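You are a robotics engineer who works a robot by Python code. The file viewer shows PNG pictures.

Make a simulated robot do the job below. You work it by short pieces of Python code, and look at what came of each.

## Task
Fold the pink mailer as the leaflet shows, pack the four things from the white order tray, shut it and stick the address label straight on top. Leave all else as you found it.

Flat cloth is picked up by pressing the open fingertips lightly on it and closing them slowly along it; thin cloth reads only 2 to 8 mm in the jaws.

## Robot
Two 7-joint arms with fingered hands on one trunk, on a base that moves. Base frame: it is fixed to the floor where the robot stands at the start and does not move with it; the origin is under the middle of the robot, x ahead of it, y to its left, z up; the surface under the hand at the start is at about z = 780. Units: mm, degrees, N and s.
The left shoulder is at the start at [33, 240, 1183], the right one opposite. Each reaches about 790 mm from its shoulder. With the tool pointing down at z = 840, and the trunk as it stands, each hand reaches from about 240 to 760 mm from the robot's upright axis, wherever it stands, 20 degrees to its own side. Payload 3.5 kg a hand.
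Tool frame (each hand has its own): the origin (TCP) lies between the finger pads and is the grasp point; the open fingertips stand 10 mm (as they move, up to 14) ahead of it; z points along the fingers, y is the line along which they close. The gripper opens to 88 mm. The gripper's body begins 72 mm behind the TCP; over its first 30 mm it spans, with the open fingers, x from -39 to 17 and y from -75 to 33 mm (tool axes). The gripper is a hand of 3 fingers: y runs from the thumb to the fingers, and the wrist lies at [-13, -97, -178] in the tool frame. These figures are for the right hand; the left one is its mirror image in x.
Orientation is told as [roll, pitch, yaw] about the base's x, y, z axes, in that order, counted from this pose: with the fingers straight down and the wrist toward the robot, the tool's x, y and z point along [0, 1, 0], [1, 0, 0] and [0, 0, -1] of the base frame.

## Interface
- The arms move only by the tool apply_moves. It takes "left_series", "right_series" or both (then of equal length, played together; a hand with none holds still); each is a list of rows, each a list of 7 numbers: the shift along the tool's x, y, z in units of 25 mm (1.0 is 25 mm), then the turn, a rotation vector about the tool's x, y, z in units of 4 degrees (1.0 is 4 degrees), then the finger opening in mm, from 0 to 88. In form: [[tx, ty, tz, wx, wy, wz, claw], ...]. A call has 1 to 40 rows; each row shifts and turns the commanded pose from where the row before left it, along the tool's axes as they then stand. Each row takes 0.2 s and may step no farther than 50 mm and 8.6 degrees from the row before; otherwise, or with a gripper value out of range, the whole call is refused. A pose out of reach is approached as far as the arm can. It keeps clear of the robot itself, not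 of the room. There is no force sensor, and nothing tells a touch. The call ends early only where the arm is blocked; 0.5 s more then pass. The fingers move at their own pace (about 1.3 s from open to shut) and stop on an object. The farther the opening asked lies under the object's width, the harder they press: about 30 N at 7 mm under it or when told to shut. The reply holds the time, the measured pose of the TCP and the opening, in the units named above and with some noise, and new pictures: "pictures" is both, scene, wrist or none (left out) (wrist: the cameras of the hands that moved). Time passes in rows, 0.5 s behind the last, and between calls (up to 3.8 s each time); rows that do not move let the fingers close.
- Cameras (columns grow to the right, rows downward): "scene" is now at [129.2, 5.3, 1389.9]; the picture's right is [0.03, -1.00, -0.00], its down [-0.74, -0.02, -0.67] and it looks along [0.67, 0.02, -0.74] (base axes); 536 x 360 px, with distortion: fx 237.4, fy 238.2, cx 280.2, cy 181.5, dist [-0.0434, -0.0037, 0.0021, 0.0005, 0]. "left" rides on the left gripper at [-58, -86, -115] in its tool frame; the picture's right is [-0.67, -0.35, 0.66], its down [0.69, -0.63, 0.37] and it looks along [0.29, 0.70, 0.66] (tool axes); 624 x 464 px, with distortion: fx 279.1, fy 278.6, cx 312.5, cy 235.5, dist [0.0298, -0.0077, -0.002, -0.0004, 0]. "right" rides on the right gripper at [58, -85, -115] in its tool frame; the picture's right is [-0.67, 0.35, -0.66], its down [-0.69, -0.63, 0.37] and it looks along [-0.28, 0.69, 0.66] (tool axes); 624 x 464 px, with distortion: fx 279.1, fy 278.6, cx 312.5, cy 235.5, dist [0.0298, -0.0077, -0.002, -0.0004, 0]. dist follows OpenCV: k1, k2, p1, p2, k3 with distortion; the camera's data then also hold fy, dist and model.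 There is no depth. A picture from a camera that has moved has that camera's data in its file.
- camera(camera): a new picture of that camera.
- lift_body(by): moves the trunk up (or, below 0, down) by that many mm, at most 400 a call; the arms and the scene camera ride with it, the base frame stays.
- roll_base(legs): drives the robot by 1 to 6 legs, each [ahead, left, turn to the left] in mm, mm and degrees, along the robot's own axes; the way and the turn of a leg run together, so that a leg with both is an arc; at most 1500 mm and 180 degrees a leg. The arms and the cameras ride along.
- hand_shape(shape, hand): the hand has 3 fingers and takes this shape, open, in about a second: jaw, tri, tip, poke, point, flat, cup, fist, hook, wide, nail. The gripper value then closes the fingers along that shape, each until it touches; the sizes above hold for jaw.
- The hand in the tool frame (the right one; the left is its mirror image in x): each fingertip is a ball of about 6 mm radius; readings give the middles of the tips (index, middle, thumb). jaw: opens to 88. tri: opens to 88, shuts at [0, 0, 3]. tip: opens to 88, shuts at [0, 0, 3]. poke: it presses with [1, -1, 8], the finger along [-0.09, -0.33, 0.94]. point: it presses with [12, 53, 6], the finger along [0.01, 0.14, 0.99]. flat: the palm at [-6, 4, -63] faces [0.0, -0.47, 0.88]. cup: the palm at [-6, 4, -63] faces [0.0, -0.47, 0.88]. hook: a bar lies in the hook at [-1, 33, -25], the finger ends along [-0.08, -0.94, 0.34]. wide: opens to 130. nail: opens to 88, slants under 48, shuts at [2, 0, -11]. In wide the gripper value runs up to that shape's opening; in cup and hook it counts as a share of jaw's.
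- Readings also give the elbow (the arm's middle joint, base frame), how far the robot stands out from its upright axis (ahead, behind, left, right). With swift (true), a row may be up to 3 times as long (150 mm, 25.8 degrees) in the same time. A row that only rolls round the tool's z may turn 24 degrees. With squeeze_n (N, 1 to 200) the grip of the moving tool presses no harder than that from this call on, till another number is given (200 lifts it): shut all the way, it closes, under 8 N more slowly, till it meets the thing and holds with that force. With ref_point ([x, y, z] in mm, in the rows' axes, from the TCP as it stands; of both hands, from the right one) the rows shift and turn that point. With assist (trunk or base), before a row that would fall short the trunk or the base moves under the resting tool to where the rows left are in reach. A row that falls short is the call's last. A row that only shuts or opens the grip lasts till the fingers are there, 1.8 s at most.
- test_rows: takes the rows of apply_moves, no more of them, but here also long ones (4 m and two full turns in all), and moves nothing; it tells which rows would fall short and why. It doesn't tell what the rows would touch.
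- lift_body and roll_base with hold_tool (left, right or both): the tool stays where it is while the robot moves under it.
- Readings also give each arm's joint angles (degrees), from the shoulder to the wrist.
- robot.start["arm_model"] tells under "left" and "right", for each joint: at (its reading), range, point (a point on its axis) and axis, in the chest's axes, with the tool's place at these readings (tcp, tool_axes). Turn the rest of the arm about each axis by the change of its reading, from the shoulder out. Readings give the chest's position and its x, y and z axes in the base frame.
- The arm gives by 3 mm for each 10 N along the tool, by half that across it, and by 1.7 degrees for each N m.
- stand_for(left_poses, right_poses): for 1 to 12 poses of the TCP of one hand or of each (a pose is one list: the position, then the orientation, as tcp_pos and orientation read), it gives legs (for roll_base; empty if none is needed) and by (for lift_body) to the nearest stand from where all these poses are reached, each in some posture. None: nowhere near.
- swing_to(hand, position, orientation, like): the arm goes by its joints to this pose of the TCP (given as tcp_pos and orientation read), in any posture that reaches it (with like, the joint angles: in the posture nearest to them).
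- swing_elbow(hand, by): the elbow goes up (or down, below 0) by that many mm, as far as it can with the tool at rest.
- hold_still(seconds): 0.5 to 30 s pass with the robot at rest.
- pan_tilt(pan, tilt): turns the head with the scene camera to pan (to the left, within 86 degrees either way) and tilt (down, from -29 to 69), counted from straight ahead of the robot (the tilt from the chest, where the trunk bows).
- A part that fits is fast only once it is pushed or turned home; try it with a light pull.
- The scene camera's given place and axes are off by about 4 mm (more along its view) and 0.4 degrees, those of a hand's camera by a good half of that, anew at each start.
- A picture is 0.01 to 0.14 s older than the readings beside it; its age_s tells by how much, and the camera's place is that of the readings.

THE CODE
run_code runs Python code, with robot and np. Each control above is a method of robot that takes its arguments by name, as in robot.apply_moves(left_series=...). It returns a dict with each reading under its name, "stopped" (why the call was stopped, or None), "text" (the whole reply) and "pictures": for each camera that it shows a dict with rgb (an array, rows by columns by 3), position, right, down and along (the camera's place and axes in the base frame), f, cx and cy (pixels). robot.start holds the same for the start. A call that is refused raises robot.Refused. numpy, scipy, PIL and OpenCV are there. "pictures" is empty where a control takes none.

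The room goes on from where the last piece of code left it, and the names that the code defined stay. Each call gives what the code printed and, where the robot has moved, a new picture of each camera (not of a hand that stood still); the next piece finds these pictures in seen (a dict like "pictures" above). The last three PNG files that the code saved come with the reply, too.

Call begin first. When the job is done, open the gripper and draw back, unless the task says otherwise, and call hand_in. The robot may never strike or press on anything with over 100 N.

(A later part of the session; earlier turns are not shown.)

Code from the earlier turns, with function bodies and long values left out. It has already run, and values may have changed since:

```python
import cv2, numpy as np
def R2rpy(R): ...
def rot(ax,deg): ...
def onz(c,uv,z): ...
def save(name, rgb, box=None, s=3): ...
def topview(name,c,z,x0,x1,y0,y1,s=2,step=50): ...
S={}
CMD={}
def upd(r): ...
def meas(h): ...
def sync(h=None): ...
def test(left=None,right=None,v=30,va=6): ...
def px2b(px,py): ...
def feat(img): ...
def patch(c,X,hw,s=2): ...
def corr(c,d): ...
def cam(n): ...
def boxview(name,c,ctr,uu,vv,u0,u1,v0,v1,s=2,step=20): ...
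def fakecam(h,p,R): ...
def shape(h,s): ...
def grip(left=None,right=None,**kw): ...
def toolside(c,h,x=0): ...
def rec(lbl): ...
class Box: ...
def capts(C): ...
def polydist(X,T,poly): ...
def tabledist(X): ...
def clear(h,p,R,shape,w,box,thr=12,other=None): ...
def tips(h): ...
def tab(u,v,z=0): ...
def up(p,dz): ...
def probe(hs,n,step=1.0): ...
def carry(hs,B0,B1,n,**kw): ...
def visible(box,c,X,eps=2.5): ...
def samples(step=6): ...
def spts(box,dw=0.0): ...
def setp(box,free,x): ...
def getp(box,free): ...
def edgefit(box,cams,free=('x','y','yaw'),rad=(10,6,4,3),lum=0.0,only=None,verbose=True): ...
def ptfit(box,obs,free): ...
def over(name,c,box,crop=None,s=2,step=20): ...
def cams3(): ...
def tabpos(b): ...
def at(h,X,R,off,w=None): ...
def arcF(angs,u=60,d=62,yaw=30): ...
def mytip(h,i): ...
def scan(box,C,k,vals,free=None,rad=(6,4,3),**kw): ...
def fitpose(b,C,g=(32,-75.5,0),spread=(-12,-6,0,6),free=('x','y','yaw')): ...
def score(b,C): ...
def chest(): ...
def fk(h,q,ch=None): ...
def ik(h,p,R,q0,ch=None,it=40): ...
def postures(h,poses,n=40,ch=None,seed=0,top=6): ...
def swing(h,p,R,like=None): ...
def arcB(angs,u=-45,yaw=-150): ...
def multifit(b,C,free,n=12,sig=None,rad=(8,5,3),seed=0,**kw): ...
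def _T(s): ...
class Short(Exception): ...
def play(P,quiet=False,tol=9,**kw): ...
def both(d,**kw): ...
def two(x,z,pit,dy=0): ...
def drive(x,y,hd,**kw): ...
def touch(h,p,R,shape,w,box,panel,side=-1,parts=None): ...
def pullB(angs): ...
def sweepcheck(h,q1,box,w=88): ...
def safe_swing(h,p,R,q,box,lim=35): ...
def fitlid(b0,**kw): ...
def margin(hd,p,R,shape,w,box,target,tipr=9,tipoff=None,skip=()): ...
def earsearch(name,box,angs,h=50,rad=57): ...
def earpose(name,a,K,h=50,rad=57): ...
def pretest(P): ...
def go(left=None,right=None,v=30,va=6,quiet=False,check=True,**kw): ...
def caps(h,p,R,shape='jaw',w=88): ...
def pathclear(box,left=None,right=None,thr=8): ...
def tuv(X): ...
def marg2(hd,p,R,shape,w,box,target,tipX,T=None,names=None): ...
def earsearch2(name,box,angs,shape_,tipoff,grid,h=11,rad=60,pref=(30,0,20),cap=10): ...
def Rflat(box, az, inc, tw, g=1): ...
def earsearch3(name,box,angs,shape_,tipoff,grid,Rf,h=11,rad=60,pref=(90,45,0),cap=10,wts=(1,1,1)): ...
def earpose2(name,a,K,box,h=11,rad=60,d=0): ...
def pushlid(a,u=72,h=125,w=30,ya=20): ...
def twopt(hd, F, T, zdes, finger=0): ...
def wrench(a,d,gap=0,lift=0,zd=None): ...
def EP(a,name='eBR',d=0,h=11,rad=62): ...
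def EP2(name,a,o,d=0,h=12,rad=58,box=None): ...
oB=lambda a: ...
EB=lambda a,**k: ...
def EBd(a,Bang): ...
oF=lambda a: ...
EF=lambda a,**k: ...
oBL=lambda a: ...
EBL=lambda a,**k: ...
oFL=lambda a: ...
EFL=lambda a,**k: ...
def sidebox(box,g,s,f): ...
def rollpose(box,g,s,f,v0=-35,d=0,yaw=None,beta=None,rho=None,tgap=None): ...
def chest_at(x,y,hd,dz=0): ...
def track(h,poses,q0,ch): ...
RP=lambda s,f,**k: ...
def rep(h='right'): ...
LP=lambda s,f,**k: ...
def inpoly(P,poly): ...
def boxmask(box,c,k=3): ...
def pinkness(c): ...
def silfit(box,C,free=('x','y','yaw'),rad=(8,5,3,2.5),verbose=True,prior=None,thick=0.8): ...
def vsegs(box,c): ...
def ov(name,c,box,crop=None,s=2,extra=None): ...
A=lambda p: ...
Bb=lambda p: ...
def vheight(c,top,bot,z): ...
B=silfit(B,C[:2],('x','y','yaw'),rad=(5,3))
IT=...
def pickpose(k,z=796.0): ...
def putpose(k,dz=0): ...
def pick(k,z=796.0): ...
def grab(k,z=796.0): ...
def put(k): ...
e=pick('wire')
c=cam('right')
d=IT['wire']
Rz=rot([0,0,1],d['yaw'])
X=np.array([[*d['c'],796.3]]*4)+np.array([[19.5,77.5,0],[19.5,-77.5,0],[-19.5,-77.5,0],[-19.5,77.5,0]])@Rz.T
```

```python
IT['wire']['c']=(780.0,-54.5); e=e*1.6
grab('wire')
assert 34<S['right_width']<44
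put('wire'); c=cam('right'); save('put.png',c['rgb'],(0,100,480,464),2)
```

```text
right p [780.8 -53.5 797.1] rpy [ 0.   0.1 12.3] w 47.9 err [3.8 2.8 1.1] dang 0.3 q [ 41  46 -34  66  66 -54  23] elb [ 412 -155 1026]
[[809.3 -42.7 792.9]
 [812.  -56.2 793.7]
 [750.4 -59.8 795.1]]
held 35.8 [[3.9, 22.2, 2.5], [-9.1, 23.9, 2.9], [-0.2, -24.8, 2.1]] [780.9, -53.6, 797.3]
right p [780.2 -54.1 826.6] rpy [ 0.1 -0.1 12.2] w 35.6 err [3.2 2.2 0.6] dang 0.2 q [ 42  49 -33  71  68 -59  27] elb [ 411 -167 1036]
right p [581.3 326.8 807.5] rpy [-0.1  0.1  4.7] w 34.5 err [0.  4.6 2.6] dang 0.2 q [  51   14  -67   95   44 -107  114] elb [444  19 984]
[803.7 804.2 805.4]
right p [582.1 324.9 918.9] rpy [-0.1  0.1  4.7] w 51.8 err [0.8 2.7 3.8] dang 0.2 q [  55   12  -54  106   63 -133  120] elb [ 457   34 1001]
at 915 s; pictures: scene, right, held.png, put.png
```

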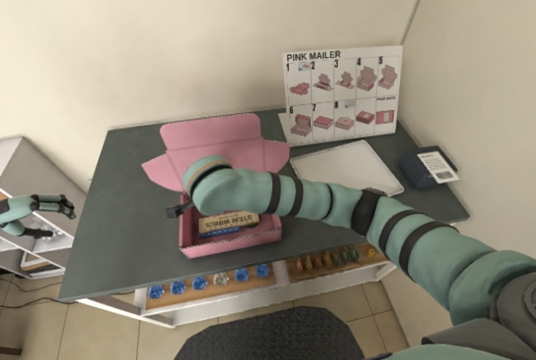

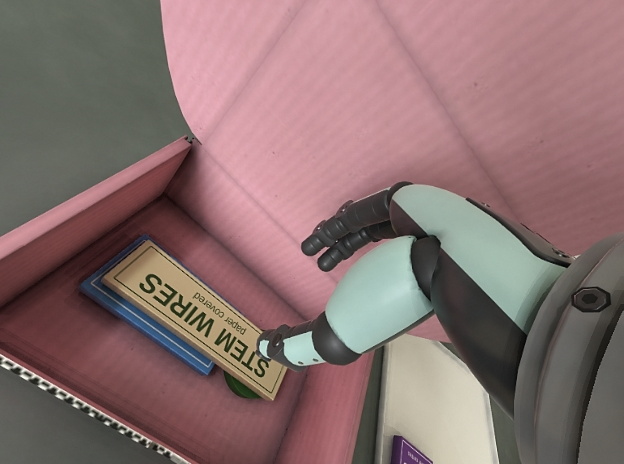

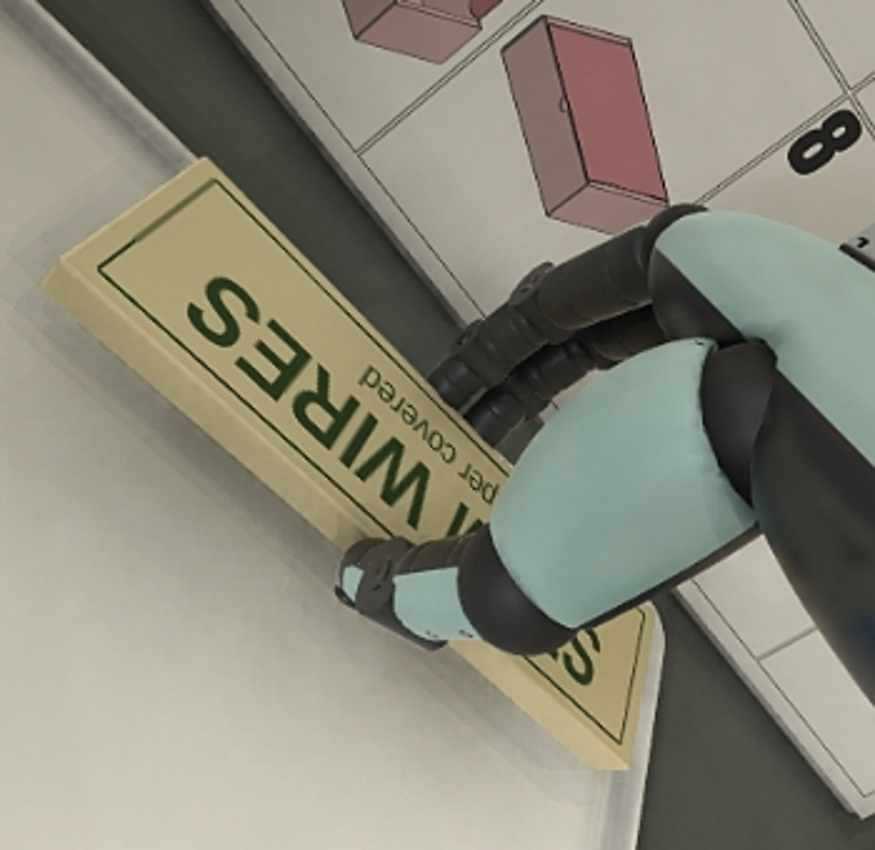

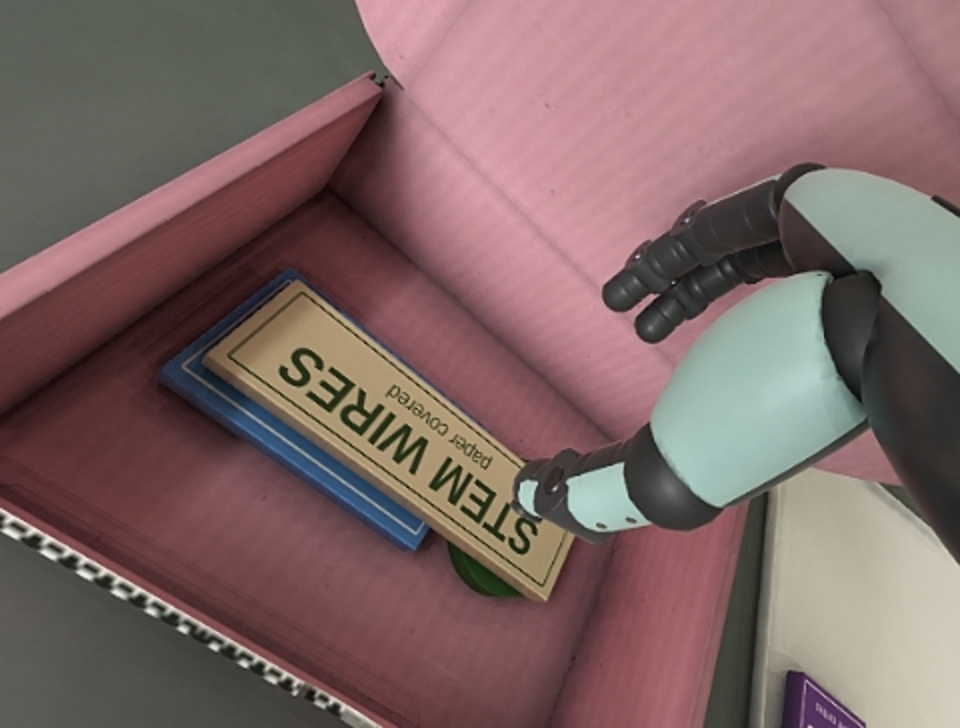

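```python
r=upd(robot.hold_still(seconds=0.5)); sync('right'); CMD['right'][2]=51
c=cam('right'); print([np.round(B.inv(onz(c,(x/2-.5,100+y/2-.5),807)[0])) for x,y in [(296,279),(205,354),(547,598)]])
go(right=[(np.array([600,70,915.]),B.O(0,0,5),51)],v=30,quiet=True)
e=pick('pearl')*1.8; grab('pearl')
assert 35<S['right_width']<46
put('pearl'); c=cam('right'); save('put.png',c['rgb'],(0,100,480,464),2)
```

```text
[array([-85.,  20.,  25.]), array([-85., -19.,  25.]), array([ 73., -18.,  25.])]
right p [618.9  22.9 888.1] rpy [0.1 0.  5.6] w 51.4 err [-0.9 -2.1 -1.9] dang 0.3 q [ 28  61 -32 123  60 -88  79] elb [ 344 -222 1046]
err [ 0.7 -2.4 -1.4]
right p [619.   26.7 794. ] rpy [0.  0.  5.6] w 51.4 err [-0.2 -0.5 -2. ] dang 0.3 q [ 22  53 -38 112  43 -74  73] elb [ 326 -203 1001]
[[649.1  35.5 790. ]
 [650.2  19.7 791.7]
 [587.2  23.8 791.1]]
held 36.0 [[5.5, 23.8, 3.6], [-9.9, 23.7, 2.2], [-0.4, -25.3, 2.2]] [619.0, 26.8, 793.9]
right p [619.1  26.9 823.9] rpy [0.1 0.  5.6] w 35.7 err [-0.1 -0.3 -2.1] dang 0.3 q [ 23  55 -36 116  48 -79  75] elb [ 332 -209 1012]
right p [579.4 328.2 819. ] rpy [0.2 0.  4.9] w 34.9 err [-1.3 -0.9 -2.3] dang 0.4 q [  52   13  -66   96   46 -110  114] elb [444  23 983]
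[814.8 815.5 815.6]
right p [580.4 329.1 913.1] rpy [0.3 0.  4.9] w 54.1 err [-0.3 -0.  -2. ] dang 0.4 q [  56   12  -56  105   62 -131  120] elb [ 460   33 1001]
at 935 s; pictures: scene, right, pre.png, held.png, put.png
```

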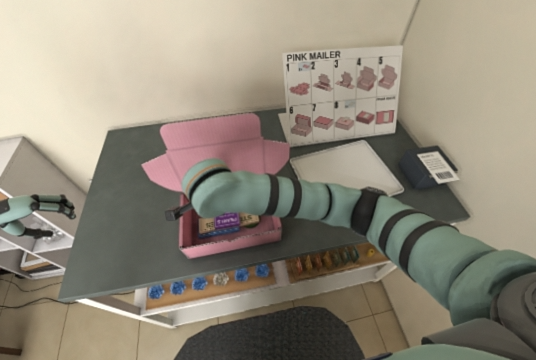

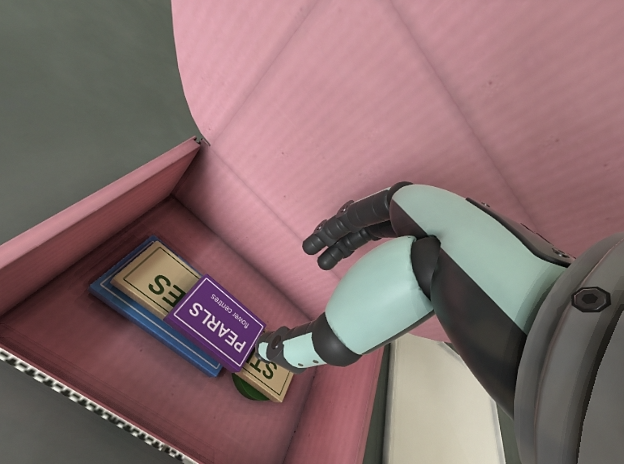

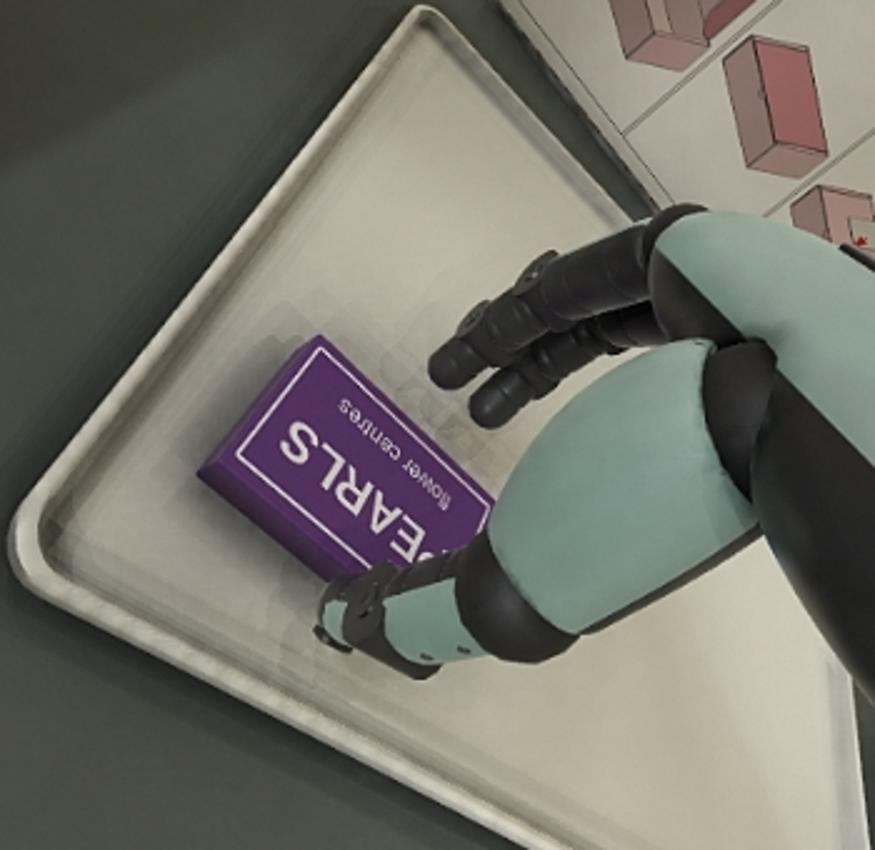

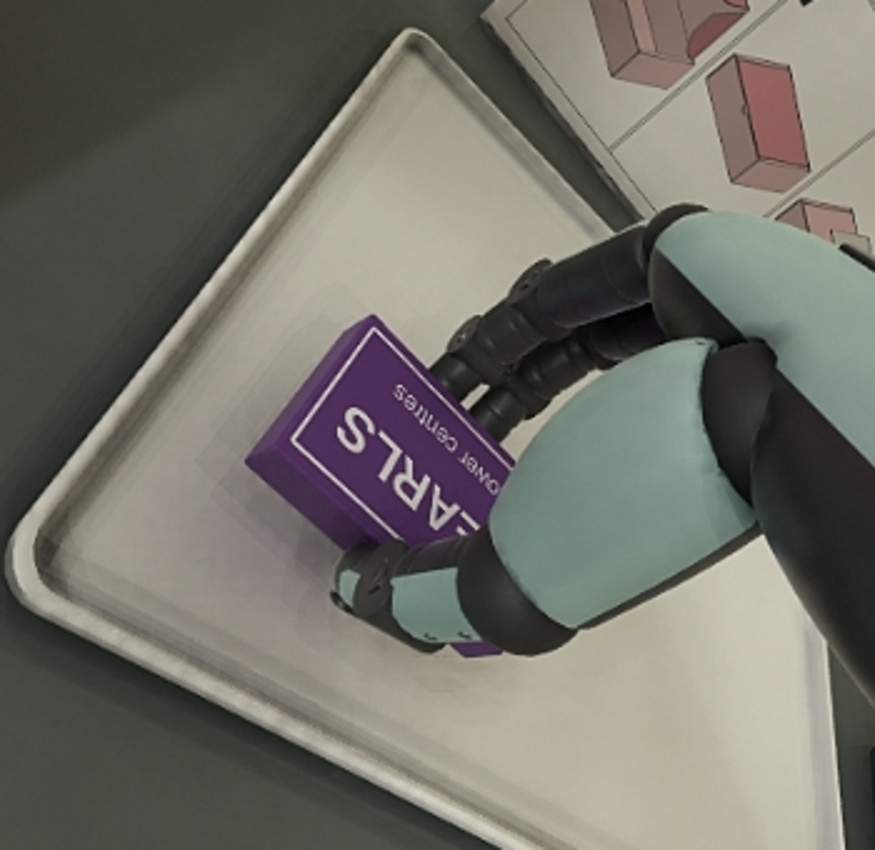

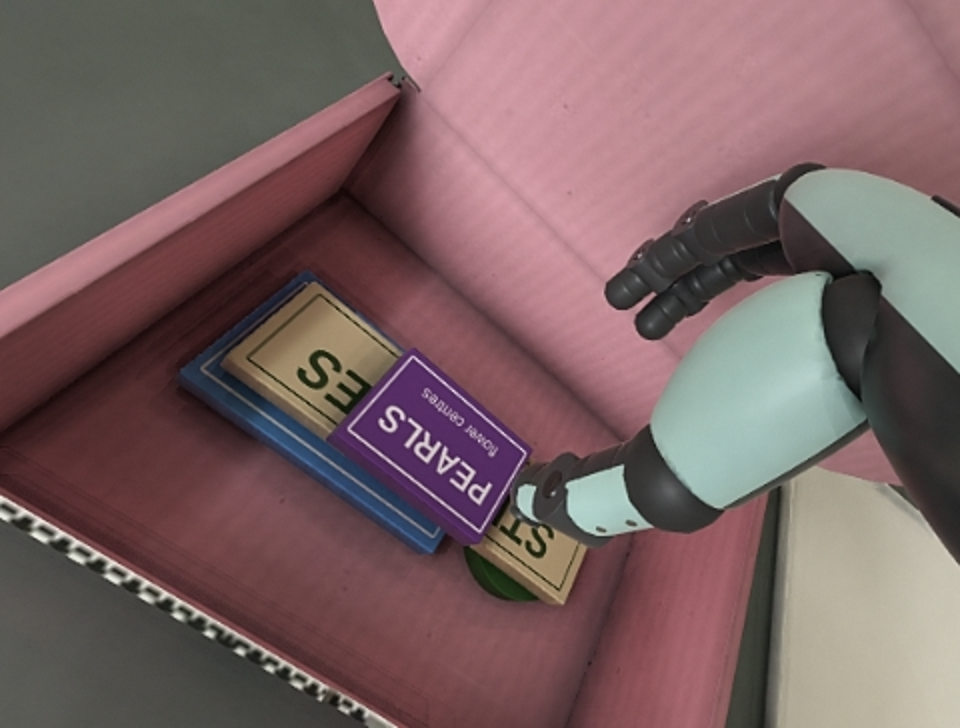

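```python
go(right=[(np.array([520,120,960.]),B.O(0,-5,40),60)],v=28); r=upd(robot.hold_still(seconds=0.5)); sync(); CMD['right'][2]=60; CMD['left'][2]=40
def lidax(b):
    T=b.T()['lid']; return T[:3,0],T[:3,1],T[:3,2]   # u, s (along lid), n (inward)
def tuckw(t,gap=0,out=0,box=None):
    b=(box or B).copy(tuck=t); F=b.pt('tuck',87,297.5+17-gap*0.0,7.2+gap); T=b.pt('tuck',84,297.5+54,-7.6-gap); eu,es,en=lidax(b)
    p,R,w=twopt('right',F,T,-eu,0); return (p+eu*out,R,w)
def flapw(g,a,gap=0,out=0,box=None,tilt=None):
    k='dR' if g>0 else 'dL'; hd='right' if g>0 else 'left'; b=(box or B).copy(**{k:a}); eu,es,en=lidax(b)
    F=b.pt(k,g*(109.5+17),150.5+121,7.2+gap); T=b.pt(k,g*(109.5+55),150.5+103,-7.6-gap)
    tl=np.radians(np.interp(a,[0,80],[10,22]) if tilt is None else tilt)
    p,R,w=twopt(hd,F,T,-es*np.cos(tl)-g*eu*np.sin(tl),1); return (p-R[:,2]*out,R,w)
for t in (0,30,60,90,105):
    P=tuckw(t); print(t,np.round(P[0]),np.round(R2rpy(P[1])),round(P[2]),clear('right',P[0],P[1],'jaw',P[2],B.copy(tuck=t),thr=12))
for a in (0,30,60,80,90):
    P=flapw(1,a); print(a,np.round(P[0]),np.round(R2rpy(P[1])),round(P[2]),clear('right',P[0],P[1],'jaw',P[2],B.copy(tuck=55,dR=a),thr=12))
for x,y in [(130,290),(170,290)]:
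    ch=chest_at(x,y,4.6); print(x,y)
    postures('right',[tuckw(t)[:2] for t in (0,35,70,105)],ch=ch,top=3); postures('right',[flapw(1,a)[:2] for a in (0,40,85)],ch=ch,top=3)
```

```text
right p [520.1 120.  956.8] rpy [-0.1 -5.1 44.6] w 60.5 err [ 0.1  0.  -3.2] dang 0.1 q [ 32  67 -34 144  71 -77  56] elb [ 352 -234 1078]
0 [ 676.  239. 1040.] [ -82.   58. -167.] 28 {'lid': ('index', 7.0), 'tuck': ('thumb', -0.1), 'dR': ('index', 11.2)}
30 [ 658.  238. 1034.] [ -17.   86. -103.] 28 {'lid': ('index', 7.0), 'tuck': ('thumb', -0.1), 'dR': ('index', 8.0)}
60 [ 645.  237. 1021.] [83. 61. -4.] 28 {'lid': ('index', 5.2), 'tuck': ('thumb', -0.1), 'dR': ('index', 3.8)}
90 [ 640.  237. 1002.] [88. 31. -0.] 28 {'lid': ('index', 0.0), 'tuck': ('thumb', -0.1), 'dR': ('index', -2.0)}
105 [642. 237. 993.] [89. 16.  0.] 28 {'lid': ('index', -3.1), 'tuck': ('thumb', -0.1), 'dR': ('index', -5.7)}
0 [677. 178. 969.] [ -7. -24. 128.] 32 {'lid': ('mid', 10.1), 'dR': ('thumb', -0.1)}
30 [657. 184. 970.] [ -0. -24.  98.] 32 {'lid': ('mid', 9.4), 'tuck': ('mid', 6.6), 'dR': ('thumb', -0.2)}
60 [644. 198. 971.] [  9. -25.  68.] 32 {'lid': ('mid', 7.8), 'tuck': ('mid', 0.5), 'dR': ('mid', -0.4)}
80 [639. 210. 972.] [ 16. -25.  47.] 32 {'lid': ('mid', 5.8), 'tuck': ('index', -3.9), 'dR': ('mid', -2.0)}
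90 [638. 216. 972.] [ 17. -26.  37.] 32 {'lid': ('mid', 5.1), 'tuck': ('index', -6.1), 'dR': ('mid', -2.5)}
130 290
margin 35 [  64   37  -31   63 -110  122  -82] -> [  20   32  -16  108 -118   42 -122] elbow [ 475  -38 1090] [307 -83 937]
margin 34 [ 74  47 -58  63 -78 104 -80] -> [  35   57  -46  109 -122    8  -79] elbow [ 481  -62 1145] [ 360 -158 1041]
margin 3 [  59   22   -4   63 -157  152 -101] -> [  19   -2   12  108 -145   82 -153] elbow [ 469   15 1048] [284  75 895]
margin 31 [  88   41 -103   41  -43  111   22] -> [ 78  72 -91 113   7  -6  98] elbow [ 502  -13 1182] [ 420 -157 1203]
margin 19 [  69   34  -38   41 -109  130   30] -> [  27   28   -8  111 -139   75  153] elbow [ 487  -13 1103] [341 -60 944]
margin 11 [  65   24   -8   40  153 -151  -38] -> [ 26  12   4 111  81 -93  12] elbow [ 483   17 1077] [333  14 916]
170 290
margin 26 [  54   35  -21   78 -118  125  -75] -> [  12   26  -11  116 -126   49 -124] elbow [ 491  -49 1049] [306 -66 914]
margin 25 [ 64  49 -46  79 -86 102 -70] -> [  25   54  -37  117 -131   15  -80] elbow [ 499  -89 1114] [ 361 -161 1011]
margin 3 [ 67  52 -52  79 161 -98 169] -> [ 22  51 -33 117  63 -19 100] elbow [ 501  -94 1129] [ 354 -154  998]
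margin 22 [  88   51 -100   63  -39   96   32] -> [ 73  76 -87 122   8 -13  98] elbow [ 525  -63 1201] [ 442 -173 1198]
margin 19 [  58   38  -32   62 -106  124   44] -> [  21   26   -6  120 -144   79  153] elbow [ 500  -53 1069] [351 -59 927]
margin 15 [ 69  49 -62  63 -73 106  44] -> [  95   73 -115  122  -41  -19  157] elbow [ 511  -76 1128] [ 463 -146 1255]
at 938 s; pictures: scene, right
```

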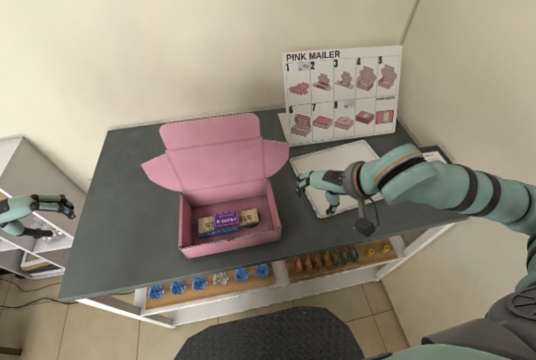

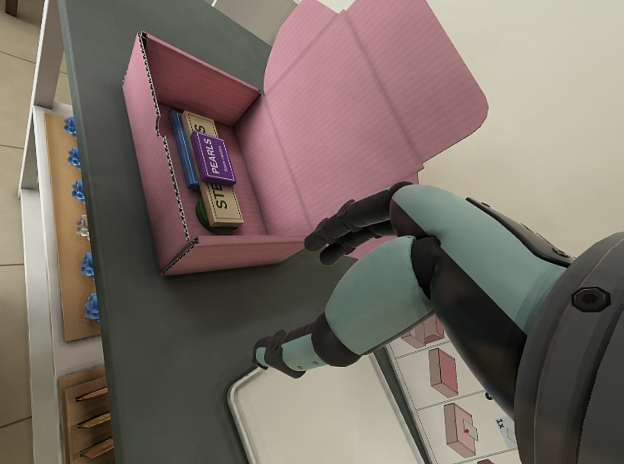

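```python
def flapw(g,a,gap=0,out=0,box=None,tl=22):
    k='dR' if g>0 else 'dL'; hd='right' if g>0 else 'left'; b=(box or B).copy(**{k:a}); eu,es,en=lidax(b)
    uF=np.interp(a,[0,90],[92,96]); F=b.pt('lid',g*uF,150.5+118,7.4+gap); T=b.pt(k,g*(109.5+55),150.5+102,-7.6-gap)
    z=-es*np.cos(np.radians(tl))-en*np.sin(np.radians(tl))
    p,R,w=twopt(hd,F,T,z,1)
    if gap==0:
        for _ in range(3):   # whichever finger is nearer the lid sets the support
            dn=min(((p+R@np.array([x*g,w/2+5.5,2.5])-b.pt('lid',0,200,0))@en) for x in (5,-9))-7.4
            F=F-en*dn; p,R,w=twopt(hd,F,T,z,1)
    return (p-R[:,2]*out,R,w)
for a in (0,20,40,60,80,95):
    P=flapw(1,a); print(a,np.round(P[0]),np.round(R2rpy(P[1])),round(P[2]),clear('right',P[0],P[1],'jaw',P[2],B.copy(dR=a),thr=12))
P=flapw(1,0,5); print(np.round(R2rpy(P[1])),clear('right',P[0],P[1],'jaw',P[2],B,thr=12))
for x,y,dz in [(130,285,0),(170,285,0),(170,285,60)]:
    ch=chest_at(x,y,4.6,dz); print(x,y,dz)
    for g,h in ((1,'right'),(-1,'left')):
        o=track(h,[flapw(g,a)[:2] for a in (95,70,45,20,0)]+[flapw(g,0,5)[:2],flapw(g,0,5,45)[:2]],[30,40,-10,110,85,-85,20],ch); print(h,o[0][0],o[-1][0],'e %.1f m %.0f'%(max(t[1] for t in o),min(t[2] for t in o)))
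```

```text
0 [674. 197. 966.] [-21. -10. 112.] 64 {'lid': ('mid', 0.6), 'tuck': ('mid', 10.7), 'dR': ('thumb', -6.8)}
20 [664. 197. 966.] [-21. -10.  98.] 61 {'lid': ('mid', 0.4), 'tuck': ('mid', 10.8), 'dR': ('thumb', -6.0)}
40 [655. 201. 967.] [-20. -10.  82.] 56 {'lid': ('mid', 0.2), 'tuck': ('mid', 9.3), 'dR': ('thumb', -4.4)}
60 [648. 208. 967.] [-17. -11.  66.] 51 {'lid': ('mid', -0.0), 'tuck': ('mid', 6.1), 'dR': ('thumb', -2.2)}
80 [644. 216. 968.] [-13. -13.  48.] 45 {'lid': ('mid', -2.1), 'tuck': ('mid', 1.1), 'dR': ('thumb', 0.3)}
95 [643. 224. 968.] [ -9. -14.  33.] 40 {'lid': ('mid', -3.9), 'tuck': ('mid', -2.5), 'dR': ('thumb', 0.2)}
[-21. -10. 119.] {'lid': ('mid', 5.5), 'dR': ('thumb', 0.2)}
130 285 0
right [ 37  28 -27 120  50 -98  49] [ 57  48 -33  83 137 -94 -57] e 0.1 m 24
left [ 37  28 -27 120  50 -98  50] [ 57  48 -33  84 137 -94 -57] e 0.1 m 24
170 285 0
right [  34   29  -29  128   50 -103   55] [ 53  53 -33  95 136 -88 -54] e 0.0 m 16
left [  33   30  -28  128   50 -103   55] [ 52  54 -32  96 137 -88 -54] e 0.3 m 16
170 285 60
right [ 24  24 -29 123  38 -91  43] [ 51  54 -41  93 134 -79 -65] e 0.0 m 21
left [ 24  25 -28 124  38 -91  43] [ 50  54 -40  93 134 -79 -65] e 0.0 m 20
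at 938 s; pictures: none, as the robot has not moved
```

```python
C=cams3(); B=silfit(B,C,('x','y','yaw','B','lid','dL','dR'),rad=(5,3,2.5))
FW=lambda g,a,gap=0,out=0,box=None:flapw(g,a,gap,out,box,tl=float(np.interp(a,[0,90],[12,34])))
for a in (0,30,60,85):
    P=FW(1,a); print(a,np.round(R2rpy(P[1])),round(P[2]),clear('right',P[0],P[1],'jaw',P[2],B.copy(dR=a),thr=12))
WA={}
for g,h in ((1,'right'),(-1,'left')):
    P=FW(g,0,7,45); WA[h]=[(P[0]+B.M@np.array([g*25,-70,5]),B.O(0,-10,g*90),P[2]),P,FW(g,0,7,0)]
pathclear(B,**WA,thr=15)
r=test(**{h:WA[h]+[FW(g,a) for a in (0,30,60,85)] for g,h in ((1,'right'),(-1,'left'))},v=40,va=8)
```

```text
sil {'x': 580.1, 'y': 315.4, 'yaw': 4.7, 'B': 77.8, 'lid': 10.9, 'dL': 6.7, 'dR': 4.5} n 850 inl 567
0 [-12. -11. 113.] 64 {'lid': ('mid', 0.7), 'tuck': ('mid', 5.9), 'dR': ('thumb', -3.5)}
30 [-19. -10.  90.] 59 {'lid': ('mid', 0.3), 'tuck': ('mid', 9.2), 'dR': ('thumb', -4.4)}
60 [-22. -11.  66.] 51 {'lid': ('mid', -0.1), 'tuck': ('mid', 7.3), 'dR': ('thumb', -3.3)}
85 [-17. -13.  43.] 43 {'lid': ('mid', -2.4), 'tuck': ('mid', 0.8), 'dR': ('thumb', -0.3)}
clear: {('left', 'tuck'): (('mid', 9.5), '26/26'), ('left', 'lid'): (('mid', 7.8), '26/26'), ('left', 'dL'): (('thumb', 10.7), '26/26'), ('right', 'tuck'): (('mid', 9.5), '26/26'), ('right', 'lid'): (('mid', 7.8), '26/26'), ('right', 'dR'): (('thumb', 8.5), '26/26')}
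every row is in reach
left fingertips at the last pose, as now bent (base frame): [[652.0, 408.0, 966.0], [659.0, 420.0, 970.0], [612.0, 440.0, 957.0]]
right fingertips at the last pose, as now bent (base frame): [[673.0, 243.0, 969.0], [681.0, 233.0, 974.0], [624.0, 191.0, 955.0]]
at 938 s; pictures: scene
```

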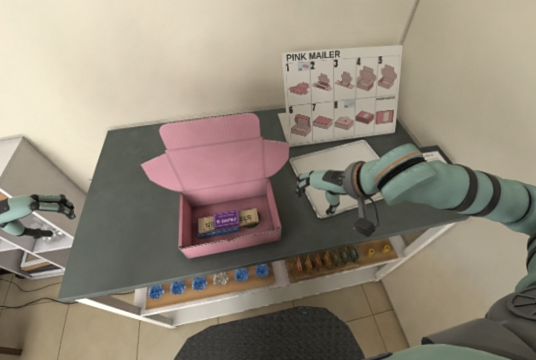

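```python
B.a.update(B=83,lid=4.6,dL=0.8,dR=1.8); B.y=318
go(left=WA['left'][:1],right=WA['right'][:1],v=25)
C=cams3(); b=silfit(B,C,('x','y','yaw','B','lid','dL','dR','tuck'),rad=(6,4,3,2.5),prior={'B':1,'lid':1,'dL':1,'dR':1,'tuck':1})
ov('l.png',C[1],b,s=1.6); ov('r.png',C[2],b,s=1.6)
```

```text
left p [ 582.   484.1 1011.4] rpy [ -0.3  -9.9 -85.2] w 65.8 err [ 0.1  1.3 -2.5] dang 0.3 q [  40   48   -8  102  135 -113  -10] elb [ 346  700 1034]
right p [ 609.2  151.3 1011.7] rpy [  0.  -10.3  94.7] w 68.8 err [ 0.1  0.8 -2.2] dang 0.3 q [ 54  56 -35 104 131 -84 -20] elb [ 440 -178 1101]
sil {'x': 580.3, 'y': 315.1, 'yaw': 5.4, 'B': 85.0, 'lid': -0.2, 'dL': -0.6, 'dR': 7.5, 'tuck': 5.4} n 800 inl 500
at 941 s; pictures: scene, right, left, l.png, r.png
```

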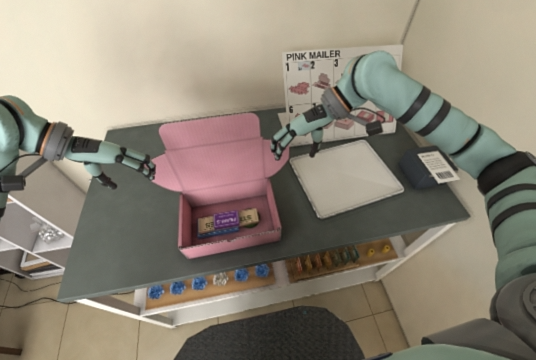

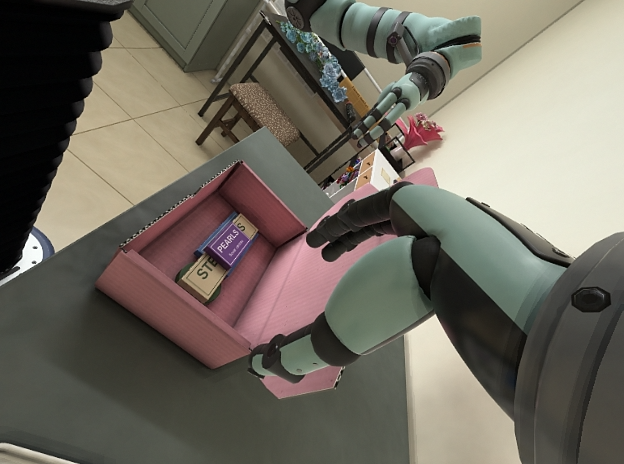

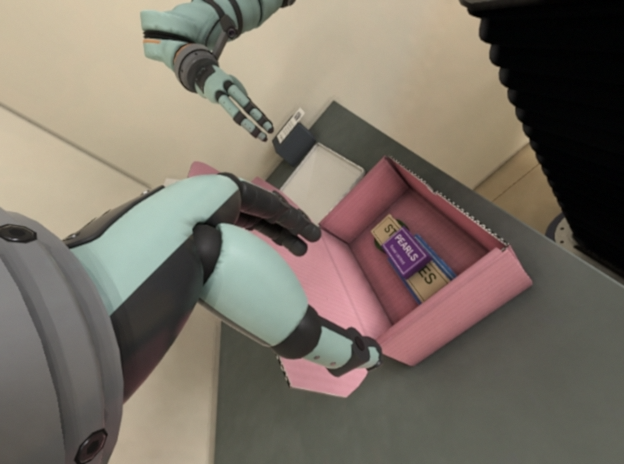

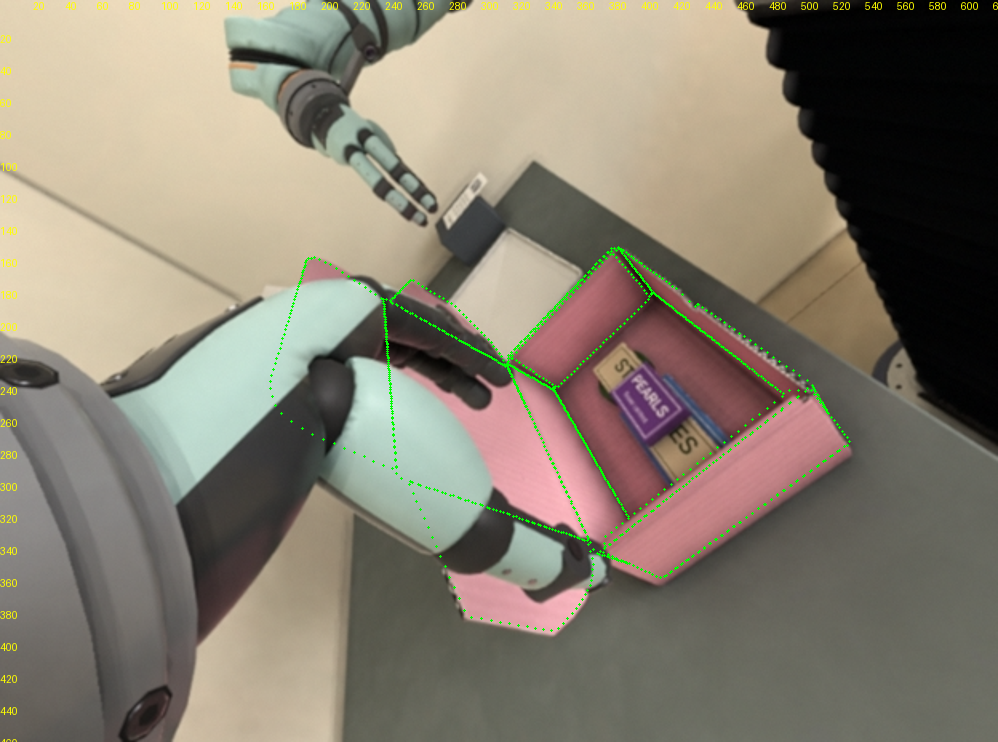

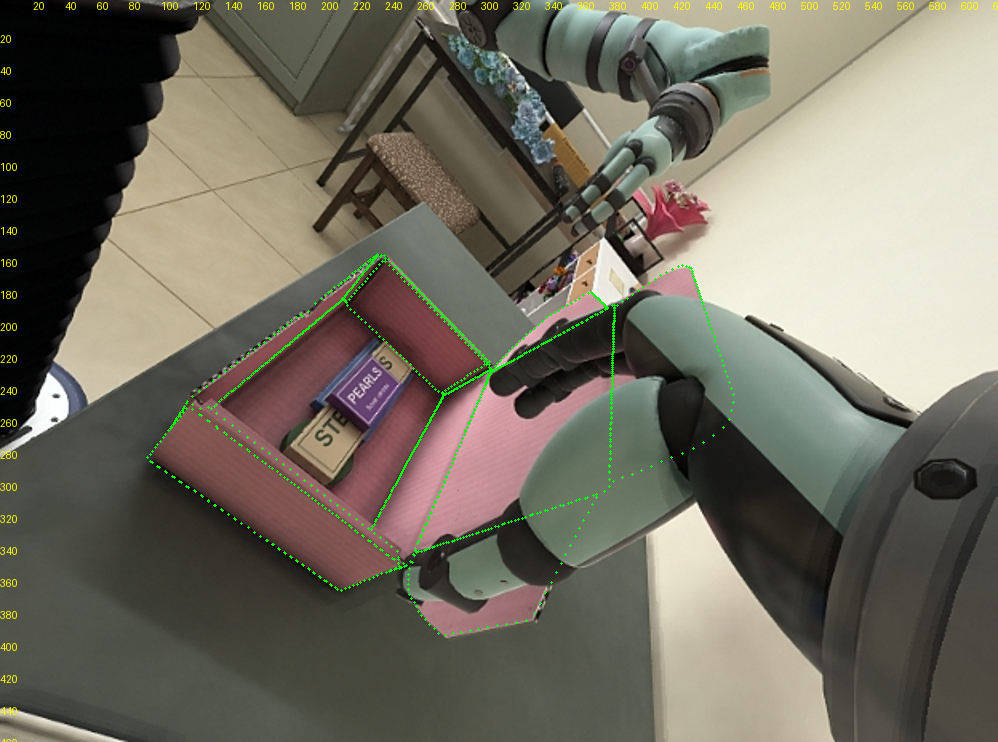

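```python
B.x,B.y,B.yaw=580.2,317.3,4.9; B.a.update(B=84,lid=2.0,dL=1,dR=2,tuck=1)
HS=((1,'right'),(-1,'left'))
for h in ('left','right'): w=CMD[h][2]; sync(h); CMD[h][2]=w
go(**{h:[FW(g,0,7,45)] for g,h in HS},v=15,squeeze_n=25)
go(**{h:[FW(g,0,7,0)] for g,h in HS},v=10)
C=cams3(); b=silfit(B,C,('B','lid','dL','dR'),rad=(5,3,2.5),prior={'B':1,'lid':1,'dL':1,'dR':1})
ov('l.png',C[1],B,s=1.6); ov('r.png',C[2],B,s=1.6)
```

```text
left p [ 652.6  465.5 1011.9] rpy [   9.3  -11.9 -113. ] w 65.8 err [ 0.1 -0.3  1.6] dang 0.4 q [  56   38  -16   73  148 -132  -34] elb [ 421  642 1066]
right p [ 677.8  182.5 1013. ] rpy [ -9.2 -12.  122.7] w 68.8 err [ 1.  -0.8  2.7] dang 0.3 q [  67   40  -38   71  146 -108  -47] elb [ 494  -88 1111]
left p [657.5 453.8 968.6] rpy [   9.1  -11.9 -113. ] w 65.8 err [ 1.9 -0.6  1.7] dang 0.4 q [  54   34  -15   71  140 -129  -39] elb [ 418  624 1043]
right p [678.1 193.3 968.3] rpy [ -9.1 -12.  122.7] w 68.8 err [ 0.3 -1.7  1.4] dang 0.3 q [  64   36  -38   69  141 -105  -52] elb [ 490  -81 1085]
sil {'B': 84.9, 'lid': 1.4, 'dL': -0.8, 'dR': 2.9} n 612 inl 386
at 944 s; pictures: scene, right, left, l.png, r.png
```

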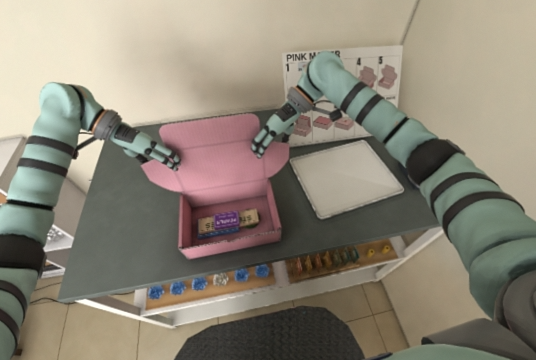

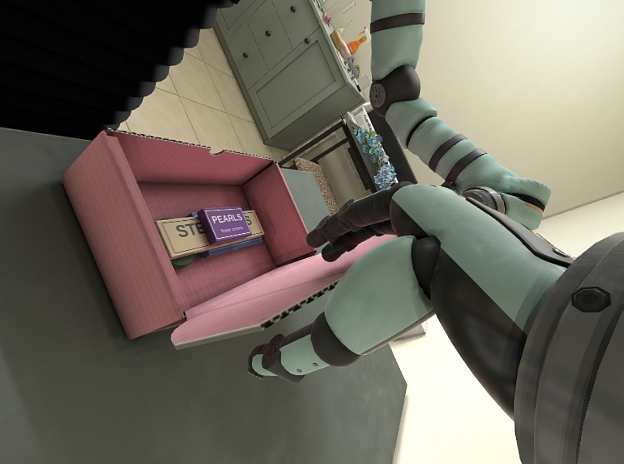

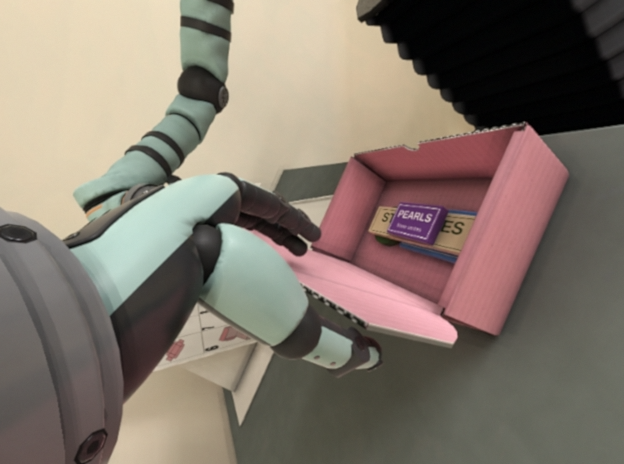

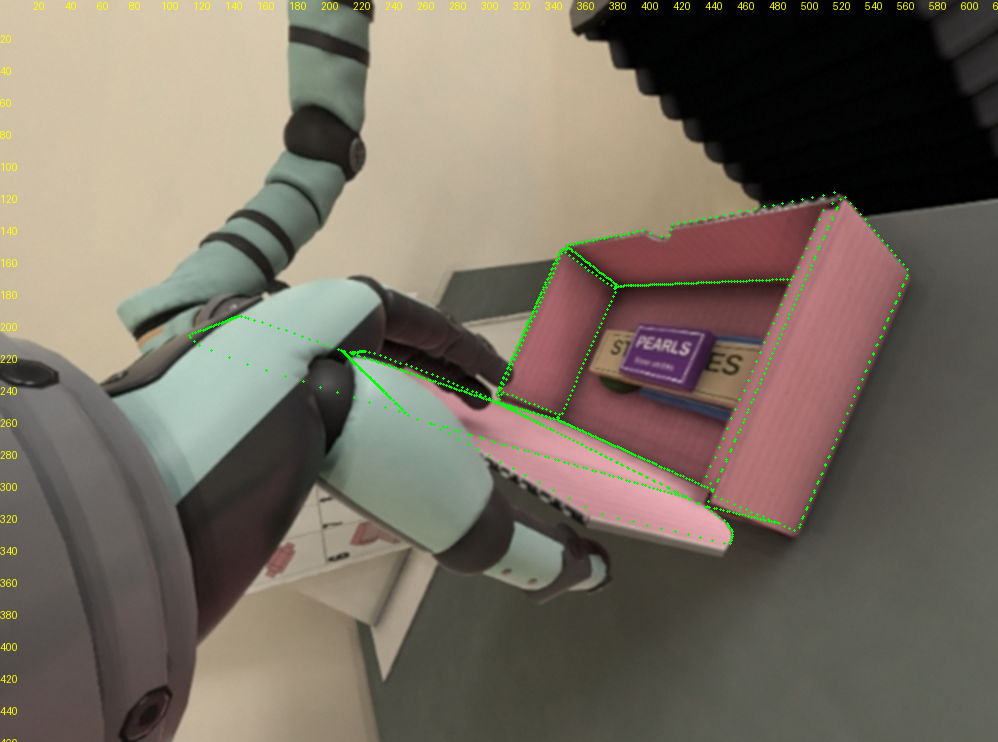

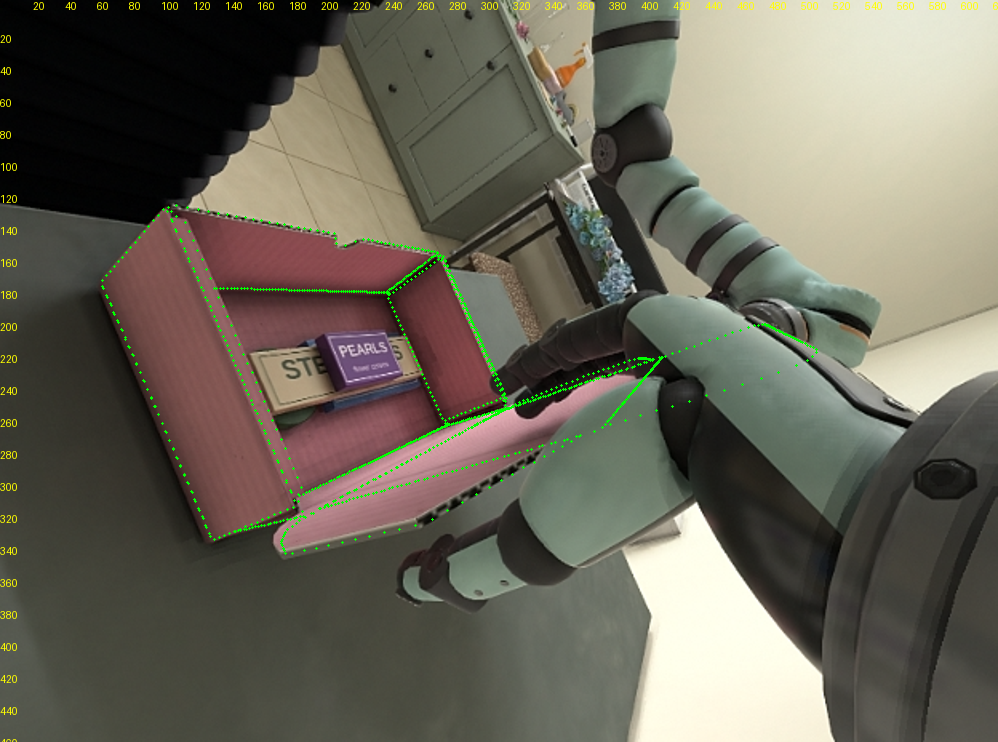

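```python
go(**{h:[FW(g,a) for a in (0,10,20,32,45)] for g,h in HS},v=8,va=3.5)
C=cams3(); b=silfit(B.copy(dL=45,dR=45),C,('x','y','yaw','lid','dL','dR'),rad=(8,5,3),prior={'lid':.5,'dL':.3,'dR':.3})
ov('a.png',C[0],b,'auto')
if abs(b.x-B.x)<8 and abs(b.yaw-B.yaw)<4:
    go(**{h:[FW(g,a) for a in (55,65,75,85)] for g,h in HS},v=8,va=3.5)
    C=cams3(); b=silfit(b.copy(dL=85,dR=85),C,('x','y','yaw','lid','dL','dR'),rad=(8,5,3),prior={'lid':.5,'dL':.3,'dR':.3})
    ov('l.png',C[1],b,s=1.6); ov('r.png',C[2],b,s=1.6)
```

```text
left p [636.1 444.3 968.7] rpy [ 19.1  -9.8 -68.6] w 57.0 err [ 0.6 -0.3  1.2] dang 0.3 q [  31   28   -4  114   88 -101  -12] elb [328 621 956]
right p [655.8 201.3 969.4] rpy [-18.6  -9.7  78.4] w 56.6 err [-0.5  0.   1.9] dang 0.2 q [ 48  46 -37 112  81 -69  -1] elb [ 436 -145 1044]
sil {'x': 581.2, 'y': 313.5, 'yaw': 4.6, 'lid': 2.2, 'dL': 44.6, 'dR': 50.0} n 660 inl 461
left p [629.4 424.6 971.1] rpy [ 15.9 -11.2 -33.4] w 56.7 err [ 0.9 -2.1  2.6] dang 0.4 q [  28   16  -10  125   54 -110   25] elb [315 566 924]
right p [645.3 216.8 969.5] rpy [-15.9 -10.5  43.5] w 44.6 err [-1.1 -0.9  1. ] dang 0.6 q [ 47  35 -40 120  54 -97  53] elb [ 442  -96 1012]
sil {'x': 582.4, 'y': 329.5, 'yaw': 3.2, 'lid': -0.5, 'dL': 98.6, 'dR': 74.6} n 540 inl 380
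at 952 s; pictures: scene, right, left, a.png, l.png, r.png
```

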